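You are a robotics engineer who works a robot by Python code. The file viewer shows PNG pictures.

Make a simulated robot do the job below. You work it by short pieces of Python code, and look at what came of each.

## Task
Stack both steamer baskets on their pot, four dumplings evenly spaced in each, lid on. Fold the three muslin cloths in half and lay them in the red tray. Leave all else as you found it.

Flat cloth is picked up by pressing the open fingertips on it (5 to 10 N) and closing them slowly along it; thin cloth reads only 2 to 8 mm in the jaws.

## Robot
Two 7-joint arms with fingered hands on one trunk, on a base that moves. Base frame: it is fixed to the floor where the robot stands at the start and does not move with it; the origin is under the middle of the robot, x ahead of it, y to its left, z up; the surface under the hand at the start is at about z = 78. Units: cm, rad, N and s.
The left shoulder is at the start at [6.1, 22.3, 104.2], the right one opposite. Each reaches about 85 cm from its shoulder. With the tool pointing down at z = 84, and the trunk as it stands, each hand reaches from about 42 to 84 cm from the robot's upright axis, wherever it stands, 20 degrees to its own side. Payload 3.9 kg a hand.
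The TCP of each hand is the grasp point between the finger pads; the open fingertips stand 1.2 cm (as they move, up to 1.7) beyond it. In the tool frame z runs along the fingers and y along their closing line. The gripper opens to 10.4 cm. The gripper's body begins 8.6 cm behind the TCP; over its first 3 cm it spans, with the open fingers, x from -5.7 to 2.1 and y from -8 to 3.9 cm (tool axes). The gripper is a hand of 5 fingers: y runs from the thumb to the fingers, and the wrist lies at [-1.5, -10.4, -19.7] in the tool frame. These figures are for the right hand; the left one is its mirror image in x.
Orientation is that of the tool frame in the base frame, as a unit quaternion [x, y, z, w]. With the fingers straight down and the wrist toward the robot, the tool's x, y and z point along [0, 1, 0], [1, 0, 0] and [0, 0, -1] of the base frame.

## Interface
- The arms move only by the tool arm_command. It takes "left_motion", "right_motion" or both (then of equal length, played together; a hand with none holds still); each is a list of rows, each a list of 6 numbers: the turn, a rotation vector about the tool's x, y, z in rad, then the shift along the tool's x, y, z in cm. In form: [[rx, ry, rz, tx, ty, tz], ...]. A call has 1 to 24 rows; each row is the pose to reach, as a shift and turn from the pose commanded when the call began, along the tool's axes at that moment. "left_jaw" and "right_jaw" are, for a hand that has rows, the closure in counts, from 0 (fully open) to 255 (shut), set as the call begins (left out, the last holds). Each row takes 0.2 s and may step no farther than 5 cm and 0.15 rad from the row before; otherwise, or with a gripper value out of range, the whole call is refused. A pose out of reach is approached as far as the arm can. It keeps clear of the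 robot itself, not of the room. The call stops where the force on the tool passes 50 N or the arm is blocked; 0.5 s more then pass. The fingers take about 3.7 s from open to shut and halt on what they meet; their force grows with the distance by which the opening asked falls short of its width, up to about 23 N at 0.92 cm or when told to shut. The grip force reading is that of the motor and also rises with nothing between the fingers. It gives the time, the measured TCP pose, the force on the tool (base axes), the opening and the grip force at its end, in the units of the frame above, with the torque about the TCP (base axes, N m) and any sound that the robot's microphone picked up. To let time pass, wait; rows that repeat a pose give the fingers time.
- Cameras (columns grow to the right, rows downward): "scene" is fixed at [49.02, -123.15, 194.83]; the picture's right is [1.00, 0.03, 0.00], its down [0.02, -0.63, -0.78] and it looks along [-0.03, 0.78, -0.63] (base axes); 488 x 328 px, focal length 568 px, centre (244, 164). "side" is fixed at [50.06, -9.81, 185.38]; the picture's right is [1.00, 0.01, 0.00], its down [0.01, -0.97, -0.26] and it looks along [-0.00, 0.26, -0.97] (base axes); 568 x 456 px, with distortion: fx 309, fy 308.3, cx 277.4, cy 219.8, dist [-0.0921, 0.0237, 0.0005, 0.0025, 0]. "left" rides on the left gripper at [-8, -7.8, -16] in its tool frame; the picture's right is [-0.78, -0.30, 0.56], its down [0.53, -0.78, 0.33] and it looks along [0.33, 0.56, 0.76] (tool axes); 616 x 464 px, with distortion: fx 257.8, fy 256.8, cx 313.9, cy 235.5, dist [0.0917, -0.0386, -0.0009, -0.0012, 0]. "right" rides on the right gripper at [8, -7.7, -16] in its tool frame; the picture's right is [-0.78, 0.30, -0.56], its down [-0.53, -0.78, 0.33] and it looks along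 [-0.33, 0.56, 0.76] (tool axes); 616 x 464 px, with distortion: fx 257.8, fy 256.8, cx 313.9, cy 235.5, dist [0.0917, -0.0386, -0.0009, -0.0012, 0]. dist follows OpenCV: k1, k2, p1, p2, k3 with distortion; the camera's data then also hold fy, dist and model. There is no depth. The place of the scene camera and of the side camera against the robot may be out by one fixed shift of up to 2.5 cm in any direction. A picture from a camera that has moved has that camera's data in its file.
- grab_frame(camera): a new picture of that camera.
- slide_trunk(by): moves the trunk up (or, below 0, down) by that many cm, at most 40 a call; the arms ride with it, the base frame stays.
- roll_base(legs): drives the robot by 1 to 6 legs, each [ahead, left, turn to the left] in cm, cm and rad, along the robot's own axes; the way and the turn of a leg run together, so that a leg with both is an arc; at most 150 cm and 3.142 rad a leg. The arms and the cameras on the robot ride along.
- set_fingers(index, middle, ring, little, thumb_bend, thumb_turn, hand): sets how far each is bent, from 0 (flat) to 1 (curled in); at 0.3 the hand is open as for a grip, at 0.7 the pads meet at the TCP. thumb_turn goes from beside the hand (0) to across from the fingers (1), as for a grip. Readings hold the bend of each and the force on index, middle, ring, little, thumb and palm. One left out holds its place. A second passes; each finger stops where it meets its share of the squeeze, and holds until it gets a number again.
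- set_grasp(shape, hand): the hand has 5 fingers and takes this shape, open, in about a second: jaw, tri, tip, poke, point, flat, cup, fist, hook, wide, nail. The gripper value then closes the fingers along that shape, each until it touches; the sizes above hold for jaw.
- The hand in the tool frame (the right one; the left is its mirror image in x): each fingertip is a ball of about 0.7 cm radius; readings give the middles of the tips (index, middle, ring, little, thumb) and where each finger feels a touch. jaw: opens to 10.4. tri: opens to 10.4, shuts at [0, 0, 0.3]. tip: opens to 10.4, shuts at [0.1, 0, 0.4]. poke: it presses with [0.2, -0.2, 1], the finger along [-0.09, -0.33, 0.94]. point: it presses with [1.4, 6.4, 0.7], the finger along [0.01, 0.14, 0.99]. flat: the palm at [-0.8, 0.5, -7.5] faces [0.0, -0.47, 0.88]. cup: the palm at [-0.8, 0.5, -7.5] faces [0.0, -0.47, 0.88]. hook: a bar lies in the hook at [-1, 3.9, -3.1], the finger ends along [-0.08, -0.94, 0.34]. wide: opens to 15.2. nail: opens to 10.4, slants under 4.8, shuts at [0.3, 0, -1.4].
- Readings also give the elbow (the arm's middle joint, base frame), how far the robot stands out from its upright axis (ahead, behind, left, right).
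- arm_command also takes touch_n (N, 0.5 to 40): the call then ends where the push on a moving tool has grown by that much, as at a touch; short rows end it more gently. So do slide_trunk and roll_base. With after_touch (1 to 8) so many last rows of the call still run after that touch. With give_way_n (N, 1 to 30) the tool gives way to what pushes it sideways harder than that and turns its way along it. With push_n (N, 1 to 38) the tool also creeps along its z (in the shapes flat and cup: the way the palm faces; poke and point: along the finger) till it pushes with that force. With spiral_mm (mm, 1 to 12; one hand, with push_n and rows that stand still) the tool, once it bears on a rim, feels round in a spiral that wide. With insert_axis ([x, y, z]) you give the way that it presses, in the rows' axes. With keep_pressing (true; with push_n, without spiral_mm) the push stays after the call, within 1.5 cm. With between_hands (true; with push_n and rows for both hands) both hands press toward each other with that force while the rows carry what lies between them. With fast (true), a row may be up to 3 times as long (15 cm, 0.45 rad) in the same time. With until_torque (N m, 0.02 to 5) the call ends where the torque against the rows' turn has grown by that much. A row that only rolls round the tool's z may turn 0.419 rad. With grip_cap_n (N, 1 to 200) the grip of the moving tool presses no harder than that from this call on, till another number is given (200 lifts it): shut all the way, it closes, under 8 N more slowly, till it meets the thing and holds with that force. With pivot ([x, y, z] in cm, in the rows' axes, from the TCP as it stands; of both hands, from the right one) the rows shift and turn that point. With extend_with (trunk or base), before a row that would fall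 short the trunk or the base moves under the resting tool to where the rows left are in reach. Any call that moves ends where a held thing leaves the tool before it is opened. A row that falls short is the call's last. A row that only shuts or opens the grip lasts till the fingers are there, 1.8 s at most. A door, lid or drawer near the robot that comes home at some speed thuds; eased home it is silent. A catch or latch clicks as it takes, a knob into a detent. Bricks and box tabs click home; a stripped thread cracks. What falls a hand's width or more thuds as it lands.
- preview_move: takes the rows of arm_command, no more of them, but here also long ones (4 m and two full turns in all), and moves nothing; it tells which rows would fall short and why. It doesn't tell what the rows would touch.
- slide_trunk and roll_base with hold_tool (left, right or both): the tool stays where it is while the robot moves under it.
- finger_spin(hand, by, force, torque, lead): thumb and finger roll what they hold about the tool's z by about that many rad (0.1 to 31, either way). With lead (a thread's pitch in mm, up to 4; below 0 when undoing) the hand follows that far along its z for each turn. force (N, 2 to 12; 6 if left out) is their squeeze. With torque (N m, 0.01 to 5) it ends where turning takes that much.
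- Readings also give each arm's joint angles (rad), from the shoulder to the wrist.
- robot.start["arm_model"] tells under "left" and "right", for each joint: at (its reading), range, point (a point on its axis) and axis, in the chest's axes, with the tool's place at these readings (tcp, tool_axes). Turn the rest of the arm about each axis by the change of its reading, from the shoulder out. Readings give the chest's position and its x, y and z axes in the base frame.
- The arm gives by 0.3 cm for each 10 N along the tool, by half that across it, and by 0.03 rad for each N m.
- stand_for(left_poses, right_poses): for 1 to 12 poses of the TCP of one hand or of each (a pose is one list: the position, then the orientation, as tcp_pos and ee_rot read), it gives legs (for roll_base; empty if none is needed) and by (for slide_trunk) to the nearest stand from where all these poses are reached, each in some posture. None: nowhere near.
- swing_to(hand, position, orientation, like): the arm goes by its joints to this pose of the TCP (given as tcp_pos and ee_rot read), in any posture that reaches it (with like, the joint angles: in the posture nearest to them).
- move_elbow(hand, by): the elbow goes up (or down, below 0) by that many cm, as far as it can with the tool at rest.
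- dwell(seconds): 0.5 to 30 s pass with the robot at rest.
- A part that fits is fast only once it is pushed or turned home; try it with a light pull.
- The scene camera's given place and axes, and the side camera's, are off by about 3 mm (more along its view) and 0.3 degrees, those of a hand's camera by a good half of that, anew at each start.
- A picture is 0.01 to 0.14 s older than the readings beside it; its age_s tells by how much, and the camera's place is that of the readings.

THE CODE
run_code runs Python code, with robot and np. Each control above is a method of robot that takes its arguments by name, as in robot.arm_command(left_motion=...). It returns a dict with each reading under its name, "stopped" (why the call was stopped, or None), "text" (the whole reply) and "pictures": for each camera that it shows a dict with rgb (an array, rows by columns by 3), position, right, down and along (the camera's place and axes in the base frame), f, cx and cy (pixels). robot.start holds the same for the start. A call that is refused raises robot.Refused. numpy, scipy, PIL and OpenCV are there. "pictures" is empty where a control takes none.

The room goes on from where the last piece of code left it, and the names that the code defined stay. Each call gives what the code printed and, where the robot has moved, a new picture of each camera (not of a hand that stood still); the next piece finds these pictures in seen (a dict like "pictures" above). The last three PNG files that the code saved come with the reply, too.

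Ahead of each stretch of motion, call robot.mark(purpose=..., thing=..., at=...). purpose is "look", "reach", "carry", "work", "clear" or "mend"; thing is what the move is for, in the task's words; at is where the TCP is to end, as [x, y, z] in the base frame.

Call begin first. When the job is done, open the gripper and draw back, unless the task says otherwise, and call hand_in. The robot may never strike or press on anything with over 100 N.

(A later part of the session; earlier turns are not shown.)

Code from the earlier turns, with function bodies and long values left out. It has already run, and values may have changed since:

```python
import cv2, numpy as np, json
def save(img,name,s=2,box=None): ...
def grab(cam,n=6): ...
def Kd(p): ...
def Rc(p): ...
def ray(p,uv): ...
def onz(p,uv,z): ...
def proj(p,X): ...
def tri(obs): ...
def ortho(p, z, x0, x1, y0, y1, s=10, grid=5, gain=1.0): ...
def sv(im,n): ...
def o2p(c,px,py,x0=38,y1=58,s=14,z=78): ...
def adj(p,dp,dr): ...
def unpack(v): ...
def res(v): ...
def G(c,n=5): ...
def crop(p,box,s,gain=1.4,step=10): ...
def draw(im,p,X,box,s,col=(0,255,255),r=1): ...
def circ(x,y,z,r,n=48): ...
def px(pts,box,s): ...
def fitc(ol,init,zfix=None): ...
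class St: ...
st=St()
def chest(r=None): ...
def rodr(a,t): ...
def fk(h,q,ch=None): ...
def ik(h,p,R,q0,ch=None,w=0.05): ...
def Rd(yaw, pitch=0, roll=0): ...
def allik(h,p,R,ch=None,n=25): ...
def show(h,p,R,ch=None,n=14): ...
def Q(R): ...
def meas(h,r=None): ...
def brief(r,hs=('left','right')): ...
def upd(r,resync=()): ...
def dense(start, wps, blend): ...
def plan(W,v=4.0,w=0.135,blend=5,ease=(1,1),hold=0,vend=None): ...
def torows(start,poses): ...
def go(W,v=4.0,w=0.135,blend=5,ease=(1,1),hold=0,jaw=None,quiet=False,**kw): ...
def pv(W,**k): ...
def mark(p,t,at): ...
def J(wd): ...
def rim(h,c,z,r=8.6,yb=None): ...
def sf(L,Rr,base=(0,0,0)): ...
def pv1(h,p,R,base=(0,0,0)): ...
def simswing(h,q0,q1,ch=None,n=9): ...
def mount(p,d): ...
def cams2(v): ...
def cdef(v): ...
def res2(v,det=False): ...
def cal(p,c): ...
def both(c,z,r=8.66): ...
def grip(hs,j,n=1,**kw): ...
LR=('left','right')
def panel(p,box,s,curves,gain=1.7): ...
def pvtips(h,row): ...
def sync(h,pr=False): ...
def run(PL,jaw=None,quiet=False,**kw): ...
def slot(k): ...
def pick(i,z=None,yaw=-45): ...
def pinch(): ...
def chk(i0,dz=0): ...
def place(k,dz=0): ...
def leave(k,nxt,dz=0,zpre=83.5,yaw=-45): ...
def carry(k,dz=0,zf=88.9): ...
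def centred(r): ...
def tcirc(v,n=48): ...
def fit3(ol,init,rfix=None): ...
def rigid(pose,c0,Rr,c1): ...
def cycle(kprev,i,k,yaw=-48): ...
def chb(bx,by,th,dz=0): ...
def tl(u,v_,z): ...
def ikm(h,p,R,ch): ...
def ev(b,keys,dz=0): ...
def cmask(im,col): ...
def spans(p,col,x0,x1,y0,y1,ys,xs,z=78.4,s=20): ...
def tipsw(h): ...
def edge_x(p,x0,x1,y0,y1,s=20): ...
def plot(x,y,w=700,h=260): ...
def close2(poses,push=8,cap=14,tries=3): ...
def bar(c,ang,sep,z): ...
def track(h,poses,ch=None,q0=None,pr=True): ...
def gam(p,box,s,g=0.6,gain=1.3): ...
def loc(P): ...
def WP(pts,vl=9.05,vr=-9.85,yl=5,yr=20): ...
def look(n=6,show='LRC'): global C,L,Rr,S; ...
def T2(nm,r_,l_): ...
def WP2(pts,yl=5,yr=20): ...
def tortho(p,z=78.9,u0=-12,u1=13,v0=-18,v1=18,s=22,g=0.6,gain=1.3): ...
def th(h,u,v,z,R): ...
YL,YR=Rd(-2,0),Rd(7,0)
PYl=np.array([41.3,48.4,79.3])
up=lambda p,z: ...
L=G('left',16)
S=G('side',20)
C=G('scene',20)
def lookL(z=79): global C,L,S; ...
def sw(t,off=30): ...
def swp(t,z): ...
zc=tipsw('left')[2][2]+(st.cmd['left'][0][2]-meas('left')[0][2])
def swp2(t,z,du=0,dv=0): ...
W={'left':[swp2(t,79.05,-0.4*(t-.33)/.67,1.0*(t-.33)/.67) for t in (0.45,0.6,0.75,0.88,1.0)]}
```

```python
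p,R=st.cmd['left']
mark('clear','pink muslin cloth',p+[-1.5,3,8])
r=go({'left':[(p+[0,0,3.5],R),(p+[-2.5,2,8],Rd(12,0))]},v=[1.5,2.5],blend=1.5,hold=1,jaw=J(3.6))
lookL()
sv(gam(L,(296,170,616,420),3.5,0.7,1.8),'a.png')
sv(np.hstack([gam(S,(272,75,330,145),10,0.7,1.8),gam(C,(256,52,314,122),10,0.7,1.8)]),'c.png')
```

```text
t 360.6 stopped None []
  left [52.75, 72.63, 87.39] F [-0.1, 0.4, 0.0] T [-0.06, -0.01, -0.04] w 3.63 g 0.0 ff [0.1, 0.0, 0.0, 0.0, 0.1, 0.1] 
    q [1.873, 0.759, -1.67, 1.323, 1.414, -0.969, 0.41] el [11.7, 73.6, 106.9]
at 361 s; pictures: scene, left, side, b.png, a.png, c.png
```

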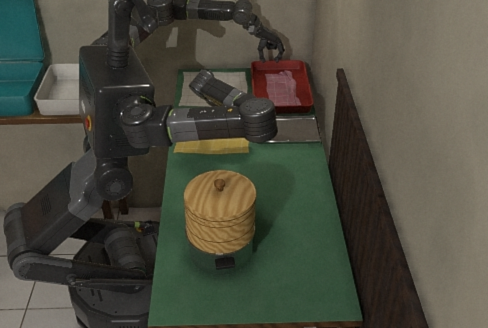

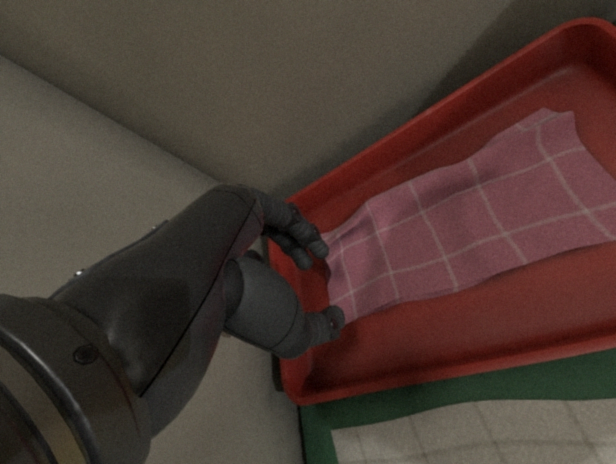

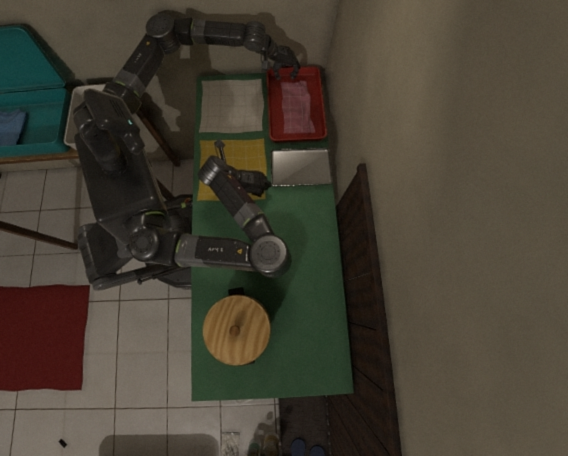

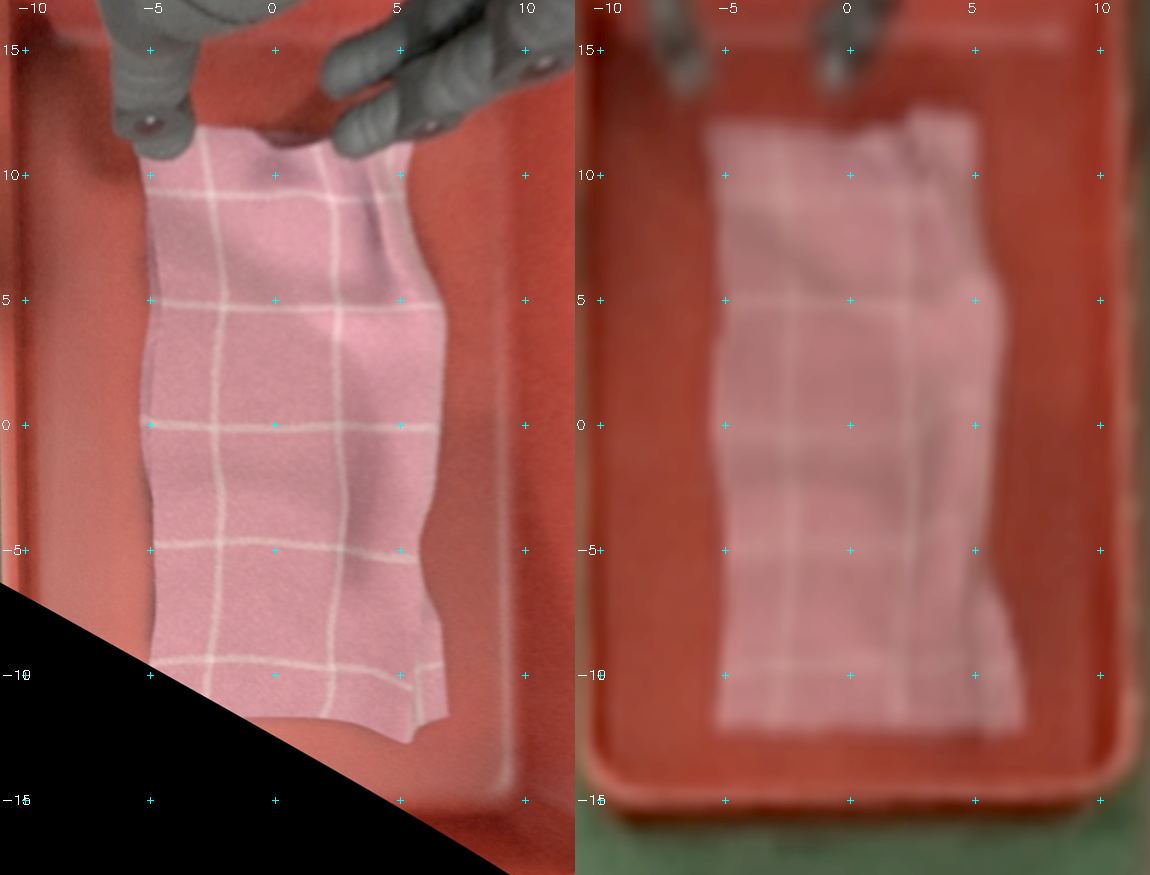

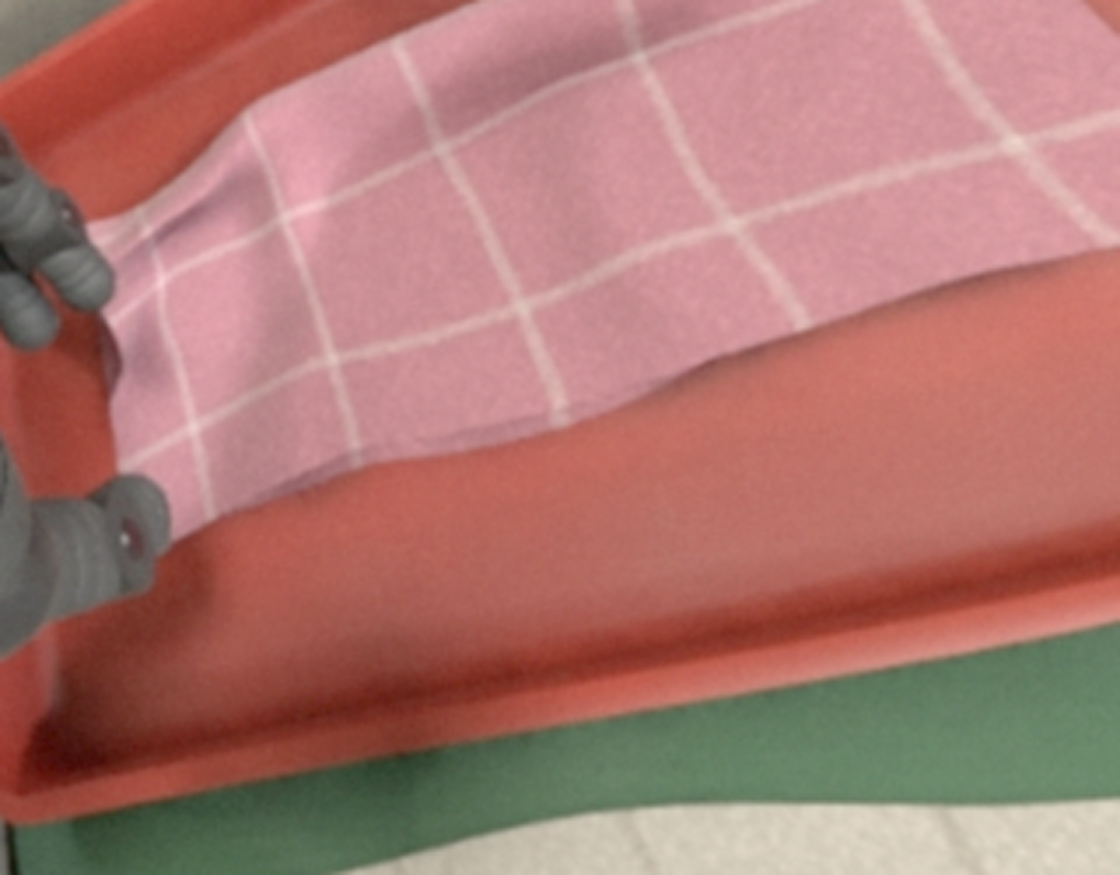

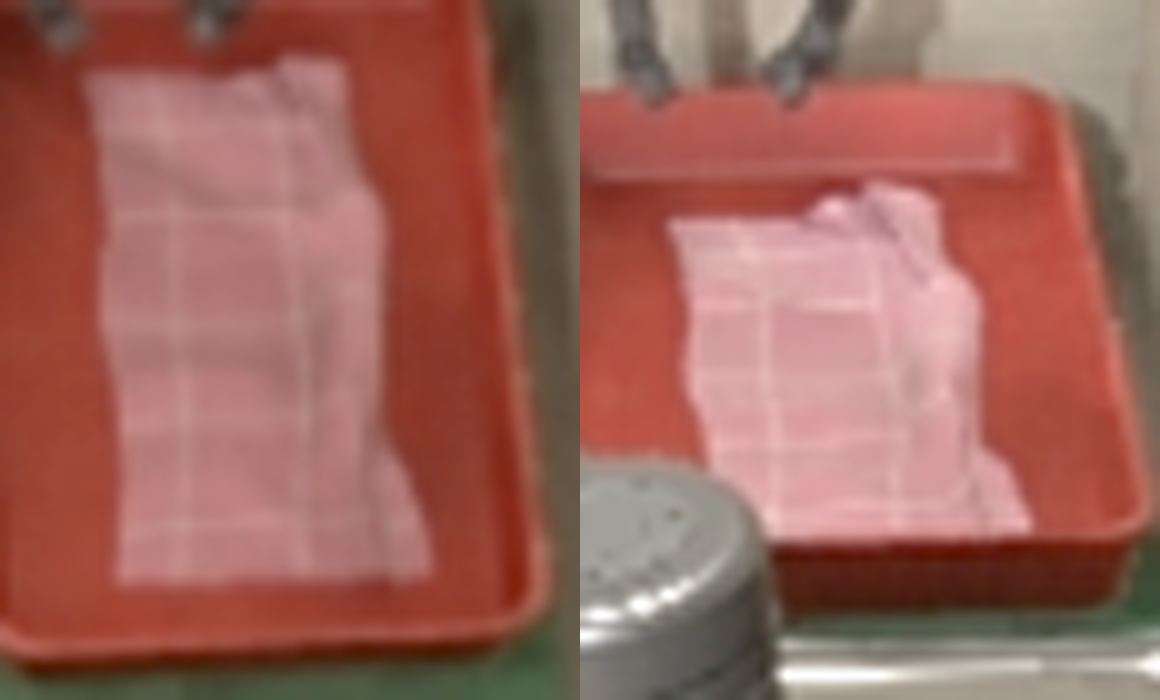

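```python
W={'left':[(np.array([45,58,88.]),Rd(4,0)),(up(PYl,85),YL)]}
track('left',W['left'])
mark('reach','yellow muslin cloth',PYl)
r=go(W,v=3.5,blend=4,hold=1)
L=G('left',8); Rr=G('right',8); S=G('side',12); C=G('scene',12)
sv(np.hstack([ortho(L,78.4,30,52,22,56,25,5,1.7),ortho(Rr,78.4,30,52,22,56,25,5,1.7)]),'a.png')
print(r['left_fingertips'],st.r['right_fingertips'],st.r['right_gripper_width'])
```

```text
left [45. 58. 88.] err 0.00 q [ 1.92  0.86 -1.66  1.92  1.23 -1.08  0.81] pts [[8.7, 74.7, 107.7], [34.5, 58.8, 107.7]]
left [41.3 48.4 85. ] err 0.00 q [ 1.86  0.77 -1.67  2.16  1.07 -1.14  1.06] pts [[11.7, 73.6, 106.6], [30.9, 50.3, 104.7]]
t 363.9 stopped None []
  left [41.36, 48.4, 85.02] F [-0.2, 0.6, -0.1] T [-0.1, -0.03, -0.05] w 3.63 g 0.0 ff [0.0, 0.1, 0.0, 0.0, 0.0, 0.0] 
    q [1.897, 0.759, -1.712, 2.154, 1.073, -1.119, 1.075] el [11.7, 73.5, 107.5]
[[-0.87, 2.48, 0.36], [0.82, 2.41, 0.36], [2.5, -0.57, -5.49], [3.54, -0.82, -6.12], [-0.04, -2.63, 0.32]] [[0.93, 2.48, 0.44], [-0.95, 2.52, 0.37], [-2.5, -0.75, -5.5], [-3.67, -0.76, -6.14], [-0.02, -2.72, 0.14]] 3.85
at 364 s; pictures: scene, left, side, a.png
```

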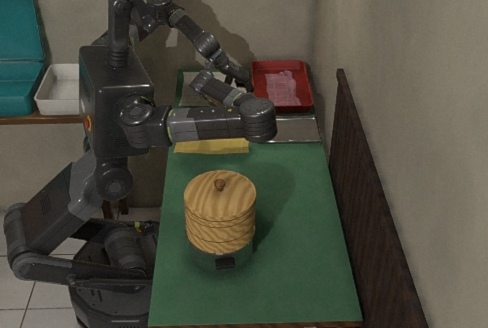

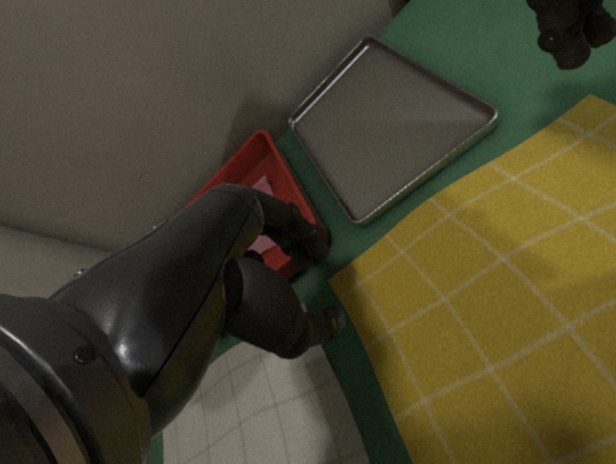

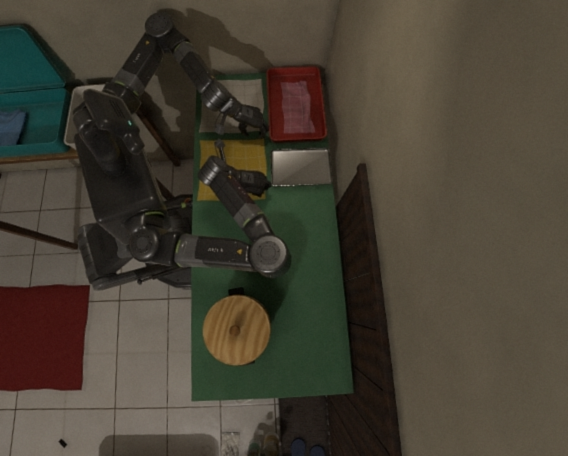

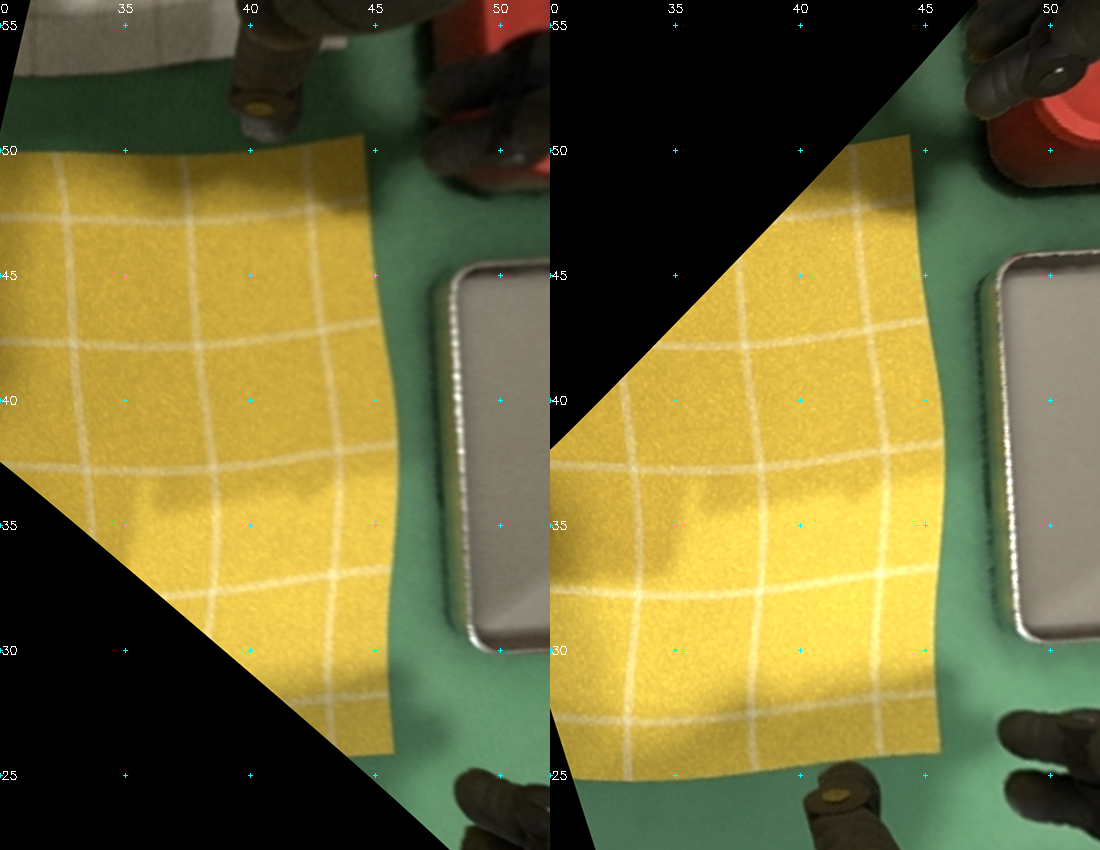

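```python
PYl=np.array([41.3,48.3,79.8]); PYr=np.array([42.2,27.5,79.8])
YL,YR=Rd(-1,0),Rd(6,0)
mark('reach','yellow muslin cloth',PYl)
r=go({'left':[(PYl,YL)],'right':[(PYr,YR)]},v=1.5,jaw=J(3.3),hold=2)
T0={h:(np.array(r[h+'_contact_force']),np.array(r[h+'_ft_torque'])) for h in LR}
r=grip(LR,None,5,push_n=8)
for h in LR:
    dF=np.array(r[h+'_contact_force'])-T0[h][0]; dT=np.array(r[h+'_ft_torque'])-T0[h][1]
    print(h,'dF',dF,'cop x,y',-dT[1]/dF[2]*100,dT[0]/dF[2]*100,tipsw(h).round(2).tolist())
```

```text
t 365.4 stopped None []
  left [41.28, 48.31, 79.88] F [-0.1, 0.6, -0.2] T [-0.09, -0.03, -0.04] w 3.37 g 0.0 ff [0.0, 0.0, 0.0, 0.0, 0.0, 0.1] 
    q [1.799, 0.744, -1.775, 2.149, 0.913, -1.08, 1.155] el [12.3, 73.4, 104.8]
  right [42.17, 27.54, 79.86] F [0.3, 0.5, 0.4] T [-0.08, 0.1, -0.02] w 3.08 g 0.1 ff [0.0, 0.0, 0.0, 0.0, 0.0, 0.1] 
    q [1.826, 0.571, -1.826, 2.405, 0.916, -1.752, 2.168] el [49.4, 0.9, 105.6]
t 367.0 stopped None []
  left [41.35, 48.33, 79.13] F [-1.2, 0.6, 10.7] T [-0.1, 0.04, -0.02] w 3.43 g 0.0 ff [0.1, 0.0, 0.0, 0.1, 0.0, 0.0] 
    q [1.777, 0.74, -1.778, 2.138, 0.89, -1.072, 1.157] el [12.4, 73.4, 104.2]
  right [42.16, 27.59, 79.2] F [0.1, 0.6, 8.5] T [-0.03, 0.15, 0.01] w 3.23 g 0.1 ff [0.1, 0.1, 0.0, 0.2, 0.0, 0.0] 
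    q [1.808, 0.571, -1.838, 2.398, 0.89, -1.745, 2.168] el [49.4, 0.9, 105.1]
left dF [-1.1  0.  10.9] cop x,y -0.6422018348623855 -0.09174311926605513 [[43.64, 47.32, 78.76], [43.63, 49.17, 78.76], [38.81, 48.29, 78.83]]
right dF [-0.2  0.1  8.1] cop x,y -0.6172839506172838 0.617283950617284 [[44.5, 28.65, 78.86], [44.68, 26.93, 78.79], [39.69, 27.34, 78.94]]
at 367 s; pictures: scene, right, left, side
```

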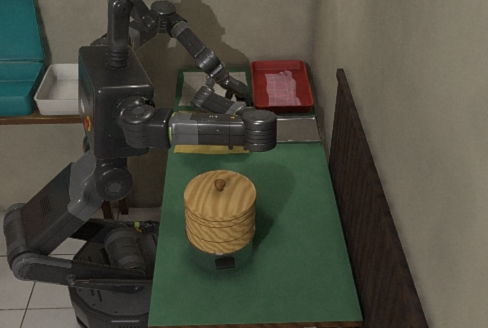

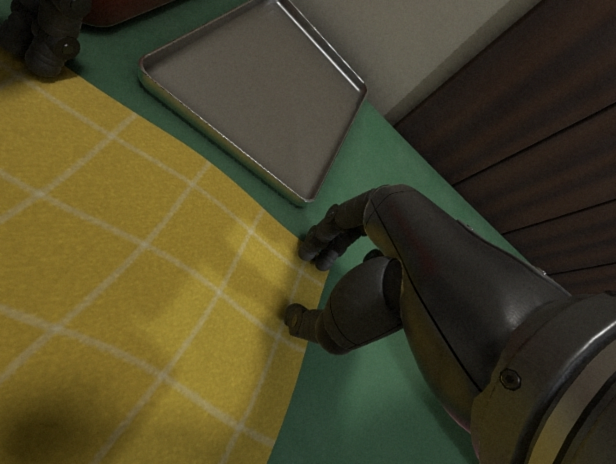

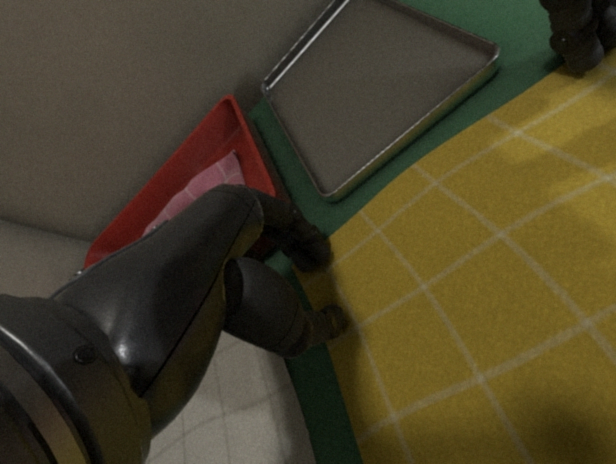

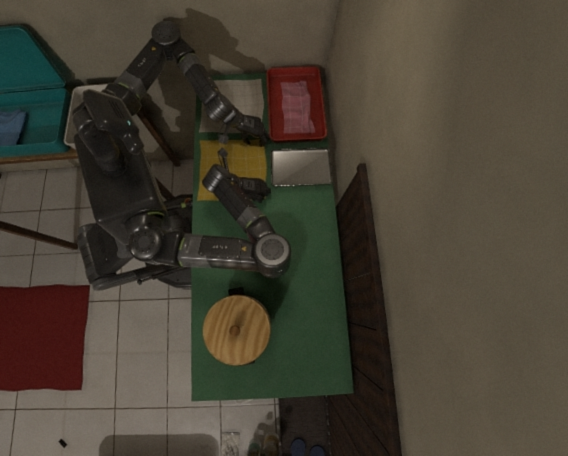

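```python
mark('work','yellow muslin cloth',st.cmd['left'][0])
r=close2({'left':(st.cmd['left'][0],YL),'right':(st.cmd['right'][0],YR)},push=8,cap=14)
L=G('left',8); Rr=G('right',8)
def pinchpics():
    sv(np.hstack([gam(L,(270,200,420,370),4,0.6,2.0),gam(Rr,(200,200,350,370),4,0.6,2.0)]),'a.png')
    sv(np.hstack([gam(Rr,(0,0,150,150),4,0.6,2.0),gam(L,(466,0,616,150),4,0.6,2.0)]),'b.png')
pinchpics()
```

```text
t 368.9 stopped stopped in row 6 (right hand): the held thing left the tool; the commanded pose is now the measured one []
  left [41.44, 48.33, 79.22] F [-0.1, 0.9, -0.1] T [-0.13, -0.02, -0.06] w 1.01 g 13.3 ff [0.0, 0.0, 0.0, 0.1, 0.0, 0.1] 
    q [1.775, 0.745, -1.773, 2.145, 0.878, -1.072, 1.164] el [12.3, 73.4, 104.1]
  right [42.2, 27.52, 79.16] F [-0.3, -0.6, 3.4] T [-0.06, 0.05, -0.03] w 0.53 g 0.1 ff [0.1, 0.0, 0.1, 0.0, 0.1, 0.0] 
    q [1.808, 0.569, -1.84, 2.402, 0.888, -1.751, 2.171] el [49.4, 0.9, 105.1]
t 371.1 stopped None []
  left [41.42, 48.27, 79.21] F [-3.2, 1.8, 7.8] T [-0.08, 0.1, -0.05] w 0.0 g 13.8 ff [0.0, 0.1, 0.1, 0.0, 0.0, 0.1] 
    q [1.775, 0.738, -1.772, 2.135, 0.895, -1.073, 1.152] el [12.5, 73.4, 104.2]
  right [42.21, 27.48, 79.22] F [-0.4, -3.1, 7.5] T [-0.1, 0.14, 0.03] w 0.0 g 13.7 ff [0.0, 0.0, 0.0, 0.0, 0.0, 0.0] 
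    q [1.808, 0.574, -1.833, 2.395, 0.897, -1.742, 2.159] el [49.4, 0.7, 105.1]
left [-0.79, -0.19, 0.24] [0.64, -0.14, 0.45] [0.0, -0.67, 0.42]
right [1.1, 0.11, 0.42] [-0.69, -0.13, 0.48] [0.11, -0.36, 0.41]
at 371 s; pictures: scene, right, left, side, a.png, b.png
```

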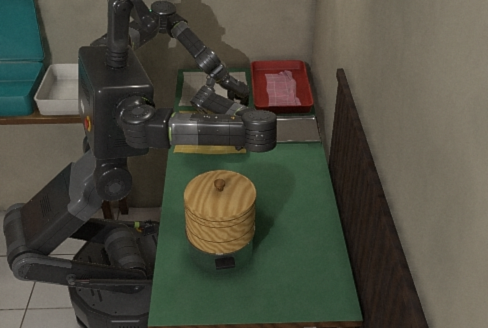

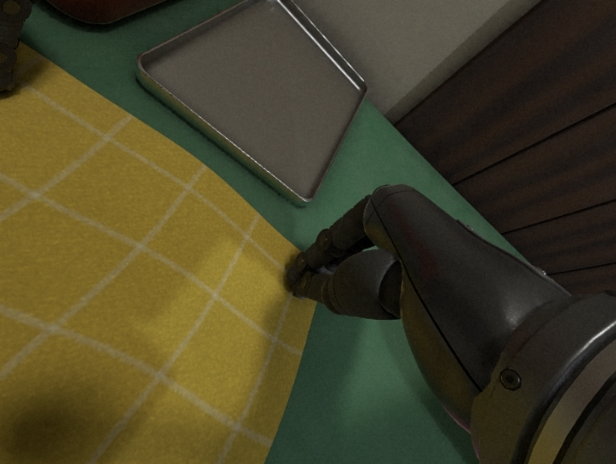

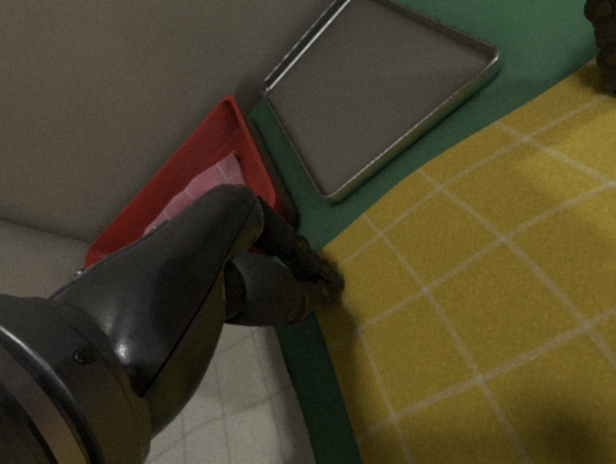

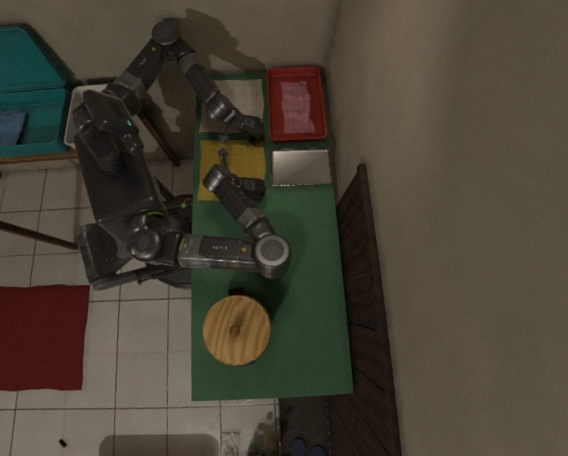

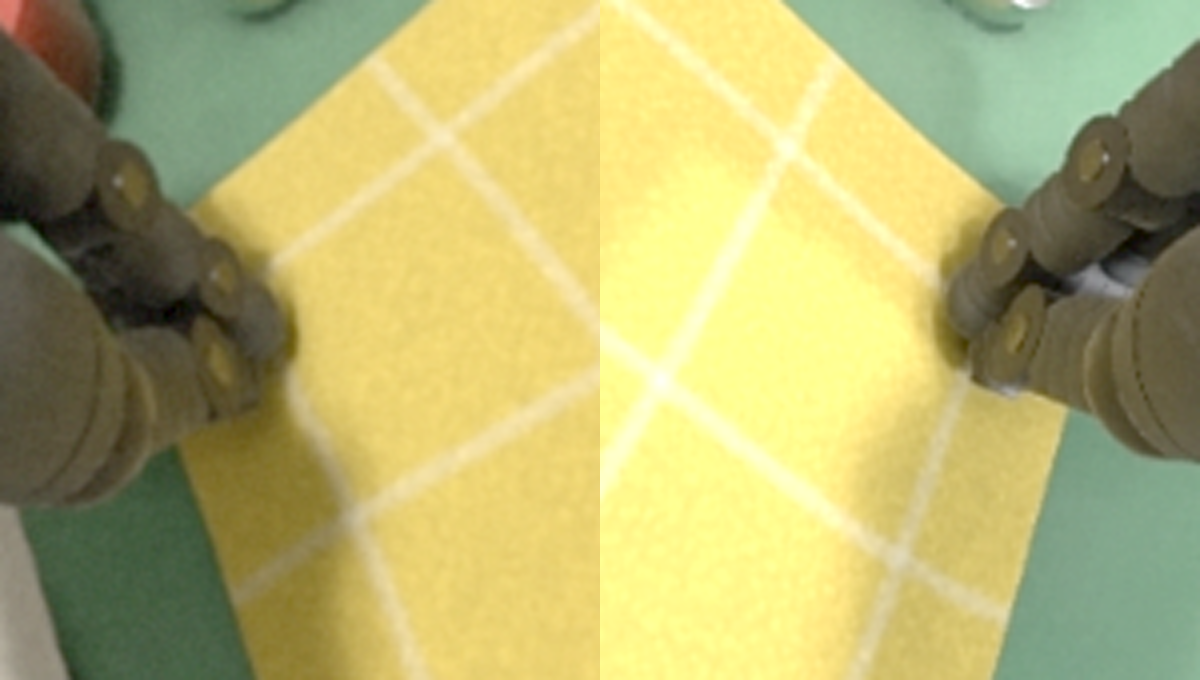

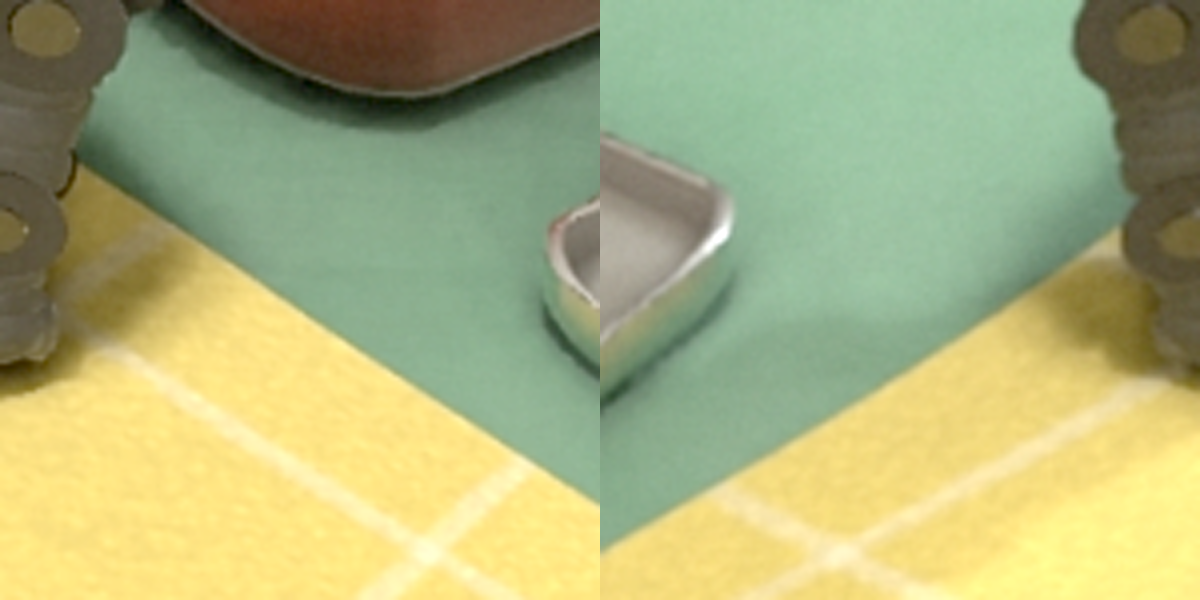

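```python
mark('mend','yellow muslin cloth',[33,47.8,82.5])
r=go({h:[(up(st.cmd[h][0],81.2),st.cmd[h][1])] for h in LR},v=1.0,quiet=True)
r=go({h:[(up(st.cmd[h][0],83.5),st.cmd[h][1])] for h in LR},v=1.2,jaw=J(5.6),hold=1,quiet=True)
r=upd(robot.roll_base(legs=[[-6.4,0,0]])); brief(r); print(r['robot x, y, heading'])
for h in LR: sync(h)
L=G('left',8); Rr=G('right',8); S=G('side',12)
sv(np.hstack([ortho(L,78.4,24,48,21,54,25,5,1.7),ortho(Rr,78.4,24,48,21,54,25,5,1.7)]),'a.png')
print(r['left_fingertips'],r['right_fingertips'])
```

```text
t 375.5 stopped None []
  left [35.76, 45.61, 83.48] F [0.1, 0.5, -0.3] T [-0.09, -0.01, -0.03] w 5.52 g 0.0 ff [0.0, 0.0, 0.0, 0.1, 0.1, 0.1] 
    q [1.854, 0.749, -1.709, 2.15, 1.025, -1.127, 1.107] el [6.3, 70.8, 106.3]
  right [36.52, 24.9, 83.45] F [0.1, 0.2, 0.3] T [-0.05, 0.06, -0.01] w 5.54 g 0.0 ff [0.0, 0.0, 0.0, 0.0, 0.0, 0.0] 
    q [1.883, 0.59, -1.724, 2.414, 1.037, -1.785, 2.121] el [43.4, -2.5, 107.4]
[-4.07, 18.61, 0.433]
[[-0.95, 3.54, 0.43], [0.85, 3.49, 0.39], [2.49, -0.7, -5.53], [3.77, -0.81, -6.17], [0.04, -3.61, 0.31]] [[0.9, 3.51, 0.44], [-0.91, 3.39, 0.4], [-2.53, -0.74, -5.44], [-3.67, -0.84, -6.09], [-0.01, -3.65, 0.33]]
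at 376 s; pictures: scene, right, left, side, a.png
```

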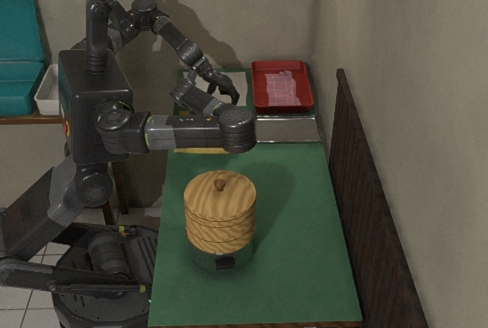

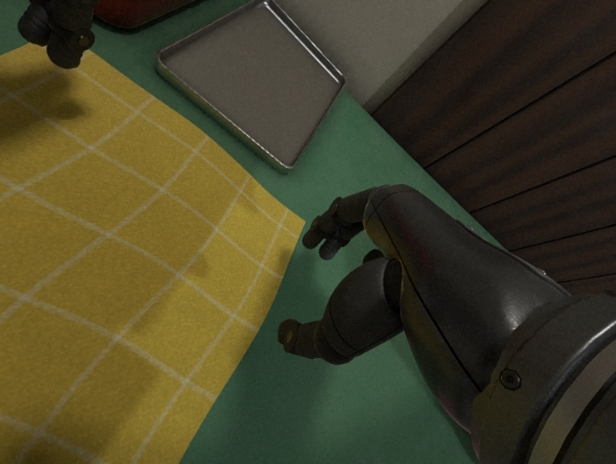

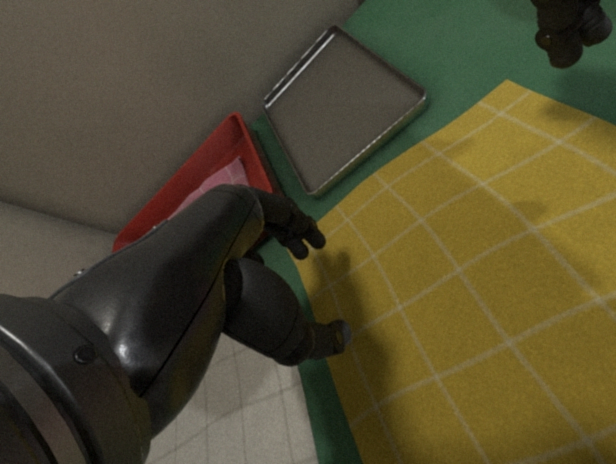

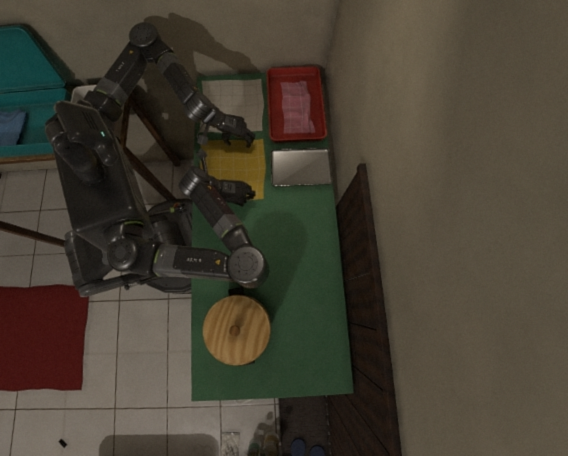

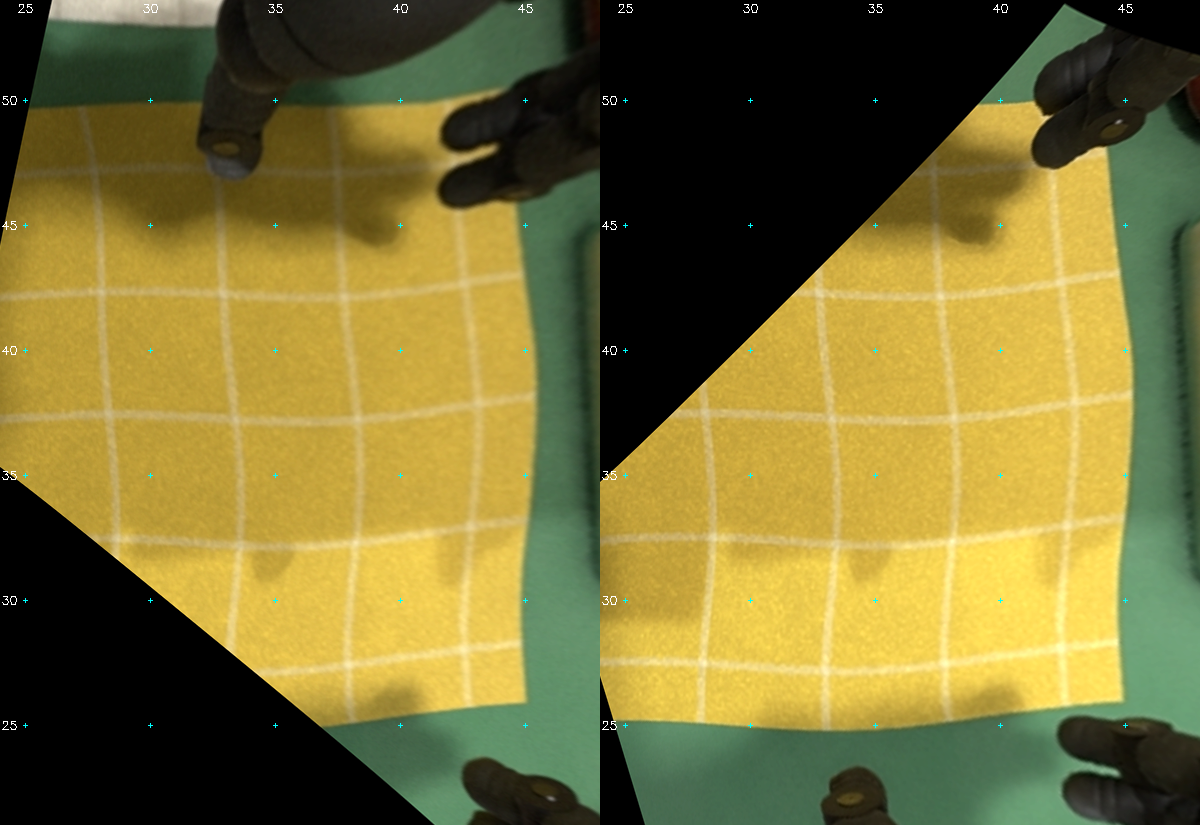

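```python
PYl=np.array([32.9,47.7,79.7]); PYr=np.array([33.3,27.0,79.7])
YL,YR=Rd(-2,0),Rd(4,0)
W={'left':[(up(PYl,81.5),YL),(PYl,YL)],'right':[(up(PYr,81.5),YR),(PYr,YR)]}
def pvok(W,**k):
    PL=plan(W,**k); N=len(next(iter(PL.values()))); ids=np.unique(np.round(np.linspace(0,N-1,min(N,24))).astype(int))
    t=robot.preview_move(**{h+'_motion':torows(st.cmd[h],[P[i] for i in ids]) for h,P in PL.items()})['text']; print(t.split('\n')[0]); return 'every row is in reach' in t
for h in LR: track(h,W[h])
def press(push=9,n=5):
    r=st.last; T0={h:(np.array(r[h+'_contact_force']),np.array(r[h+'_ft_torque'])) for h in LR}
    r=grip(LR,None,n,push_n=push)
    for h in LR:
        dF=np.array(r[h+'_contact_force'])-T0[h][0]; dT=np.array(r[h+'_ft_torque'])-T0[h][1]
        print(h,'dF',dF,'cop x,y %.2f %.2f'%(-dT[1]/dF[2]*100,dT[0]/dF[2]*100),tipsw(h).round(2).tolist())
if pvok(W):
    mark('reach','yellow muslin cloth',PYl)
    r=go(W,v=[2,1.2],blend=1.5,hold=2)
    press(9)
```

```text
left [32.9 47.7 81.5] err 0.00 q [ 1.82  0.87 -1.75  2.23  0.96 -1.07  1.07] pts [[2.8, 72.3, 105.1], [22.5, 49.6, 101.2]]
left [32.9 47.7 79.7] err 0.00 q [ 1.78  0.87 -1.77  2.22  0.9  -1.05  1.09] pts [[3.0, 72.2, 104.2], [22.5, 49.6, 99.4]]
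right [33.3 27.  81.5] err 0.00 q [ 1.82  0.42 -1.74  2.39  1.04 -1.87  2.3 ] pts [[43.8, 3.2, 105.7], [23.0, 24.8, 101.2]]
right [33.3 27.  79.7] err 0.00 q [ 1.79  0.41 -1.79  2.38  0.98 -1.86  2.31] pts [[43.8, 3.4, 104.6], [23.0, 24.8, 99.4]]
every row is in reach
t 377.9 stopped None []
  left [32.88, 47.73, 79.72] F [0.1, 0.7, -0.3] T [-0.1, -0.01, -0.05] w 5.52 g 0.0 ff [0.1, 0.1, 0.0, 0.0, 0.0, 0.1] 
    q [1.772, 0.864, -1.758, 2.22, 0.909, -1.061, 1.087] el [2.9, 72.2, 104.2]
  right [33.31, 26.97, 79.7] F [-0.1, 0.3, 0.0] T [-0.04, 0.02, -0.02] w 5.54 g 0.0 ff [0.0, 0.0, 0.0, 0.1, 0.1, 0.0] 
    q [1.895, 0.391, -1.887, 2.384, 1.019, -1.765, 2.37] el [43.3, 3.9, 107.9]
t 379.4 stopped None []
  left [32.99, 47.76, 79.13] F [0.0, 0.9, 10.9] T [-0.02, 0.01, 0.02] w 5.57 g 0.1 ff [0.0, 0.0, 0.0, 0.0, 0.0, 0.0] 
    q [1.751, 0.86, -1.761, 2.211, 0.881, -1.051, 1.091] el [3.0, 72.2, 103.7]
  right [33.32, 27.0, 79.16] F [0.3, -0.2, 10.5] T [-0.12, 0.02, -0.05] w 5.59 g 0.0 ff [0.0, 0.1, 0.1, 0.1, 0.0, 0.0] 
    q [1.88, 0.389, -1.899, 2.377, 0.997, -1.763, 2.372] el [43.4, 4.0, 107.4]
left dF [-0.1  0.2 11.2] cop x,y -0.18 0.71 [[36.5, 46.7, 78.72], [36.51, 48.5, 78.75], [29.38, 47.91, 78.8]]
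right dF [ 0.4 -0.5 10.5] cop x,y -0.00 -0.76 [[36.76, 28.13, 78.74], [36.77, 26.3, 78.75], [29.68, 26.75, 78.81]]
at 379 s; pictures: scene, right, left, side
```

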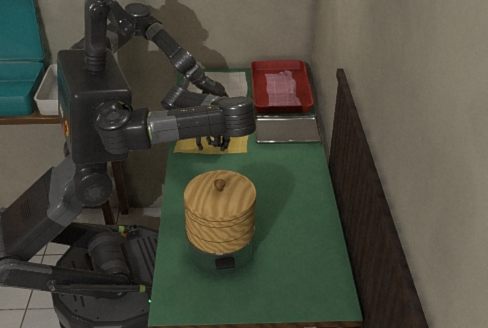

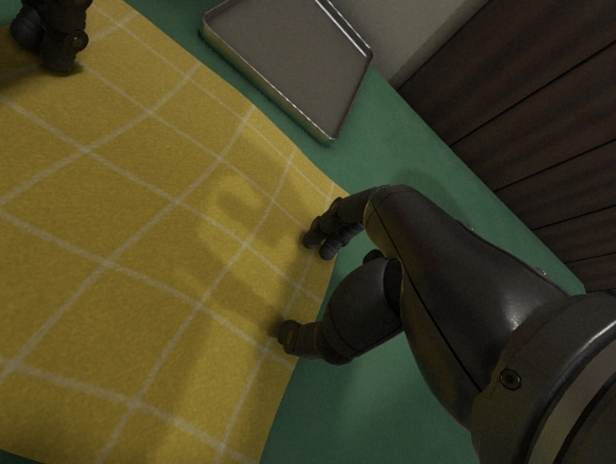

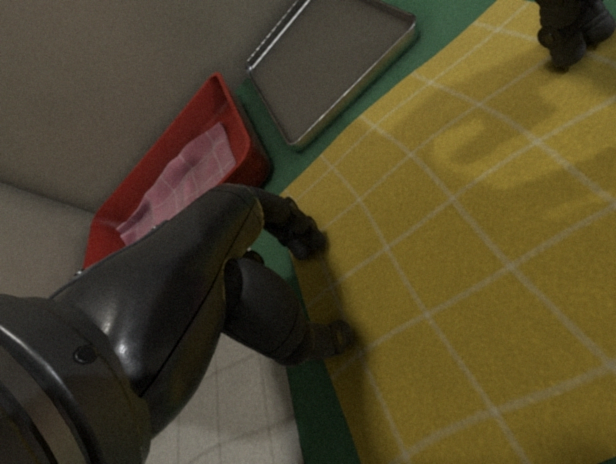

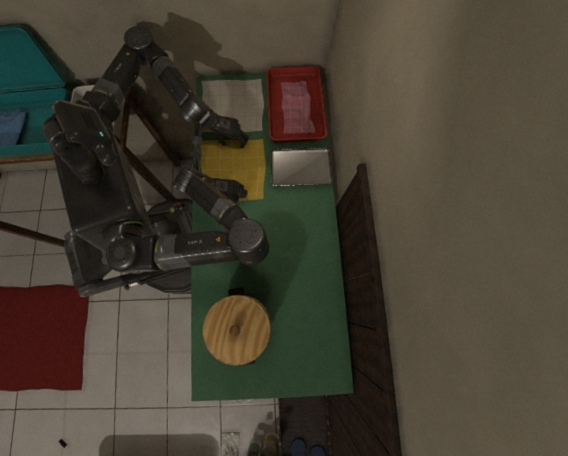

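```python
mark('work','yellow muslin cloth',st.cmd['left'][0])
r=grip(LR,J(3.0),6,push_n=8,grip_cap_n=14)
for h in LR: print(h,tipsw(h).round(2).tolist())
L=G('left',8); Rr=G('right',8)
def yo(x0=20,x1=48,y0=21,y1=54,z=78.4): sv(np.hstack([ortho(L,z,x0,x1,y0,y1,22,5,1.7),ortho(Rr,z,x0,x1,y0,y1,22,5,1.7)]),'c.png')
yo(); pinchpics()
```

```text
t 380.9 stopped stopped in row 4 (left hand): the held thing left the tool; the commanded pose is now the measured one []
  left [33.1, 47.77, 79.09] F [0.1, 0.7, -0.4] T [-0.11, -0.04, -0.04] w 2.31 g 11.5 ff [0.0, 0.1, 0.0, 0.0, 0.0, 0.0] 
    q [1.749, 0.862, -1.758, 2.211, 0.885, -1.051, 1.089] el [2.9, 72.2, 103.7]
  right [33.42, 26.97, 79.07] F [0.4, 0.7, 1.2] T [-0.06, -0.02, -0.03] w 1.98 g 11.4 ff [0.0, 0.0, 0.1, 0.1, 0.0, 0.0] 
    q [1.88, 0.391, -1.899, 2.381, 0.997, -1.763, 2.372] el [43.4, 3.9, 107.4]
left [[34.79, 46.91, 78.78], [34.84, 48.63, 78.91], [32.04, 47.72, 79.13]]
right [[34.57, 27.81, 78.78], [34.8, 26.14, 78.79], [32.74, 27.14, 79.18]]
at 382 s; pictures: scene, right, left, side, c.png, a.png, b.png
```

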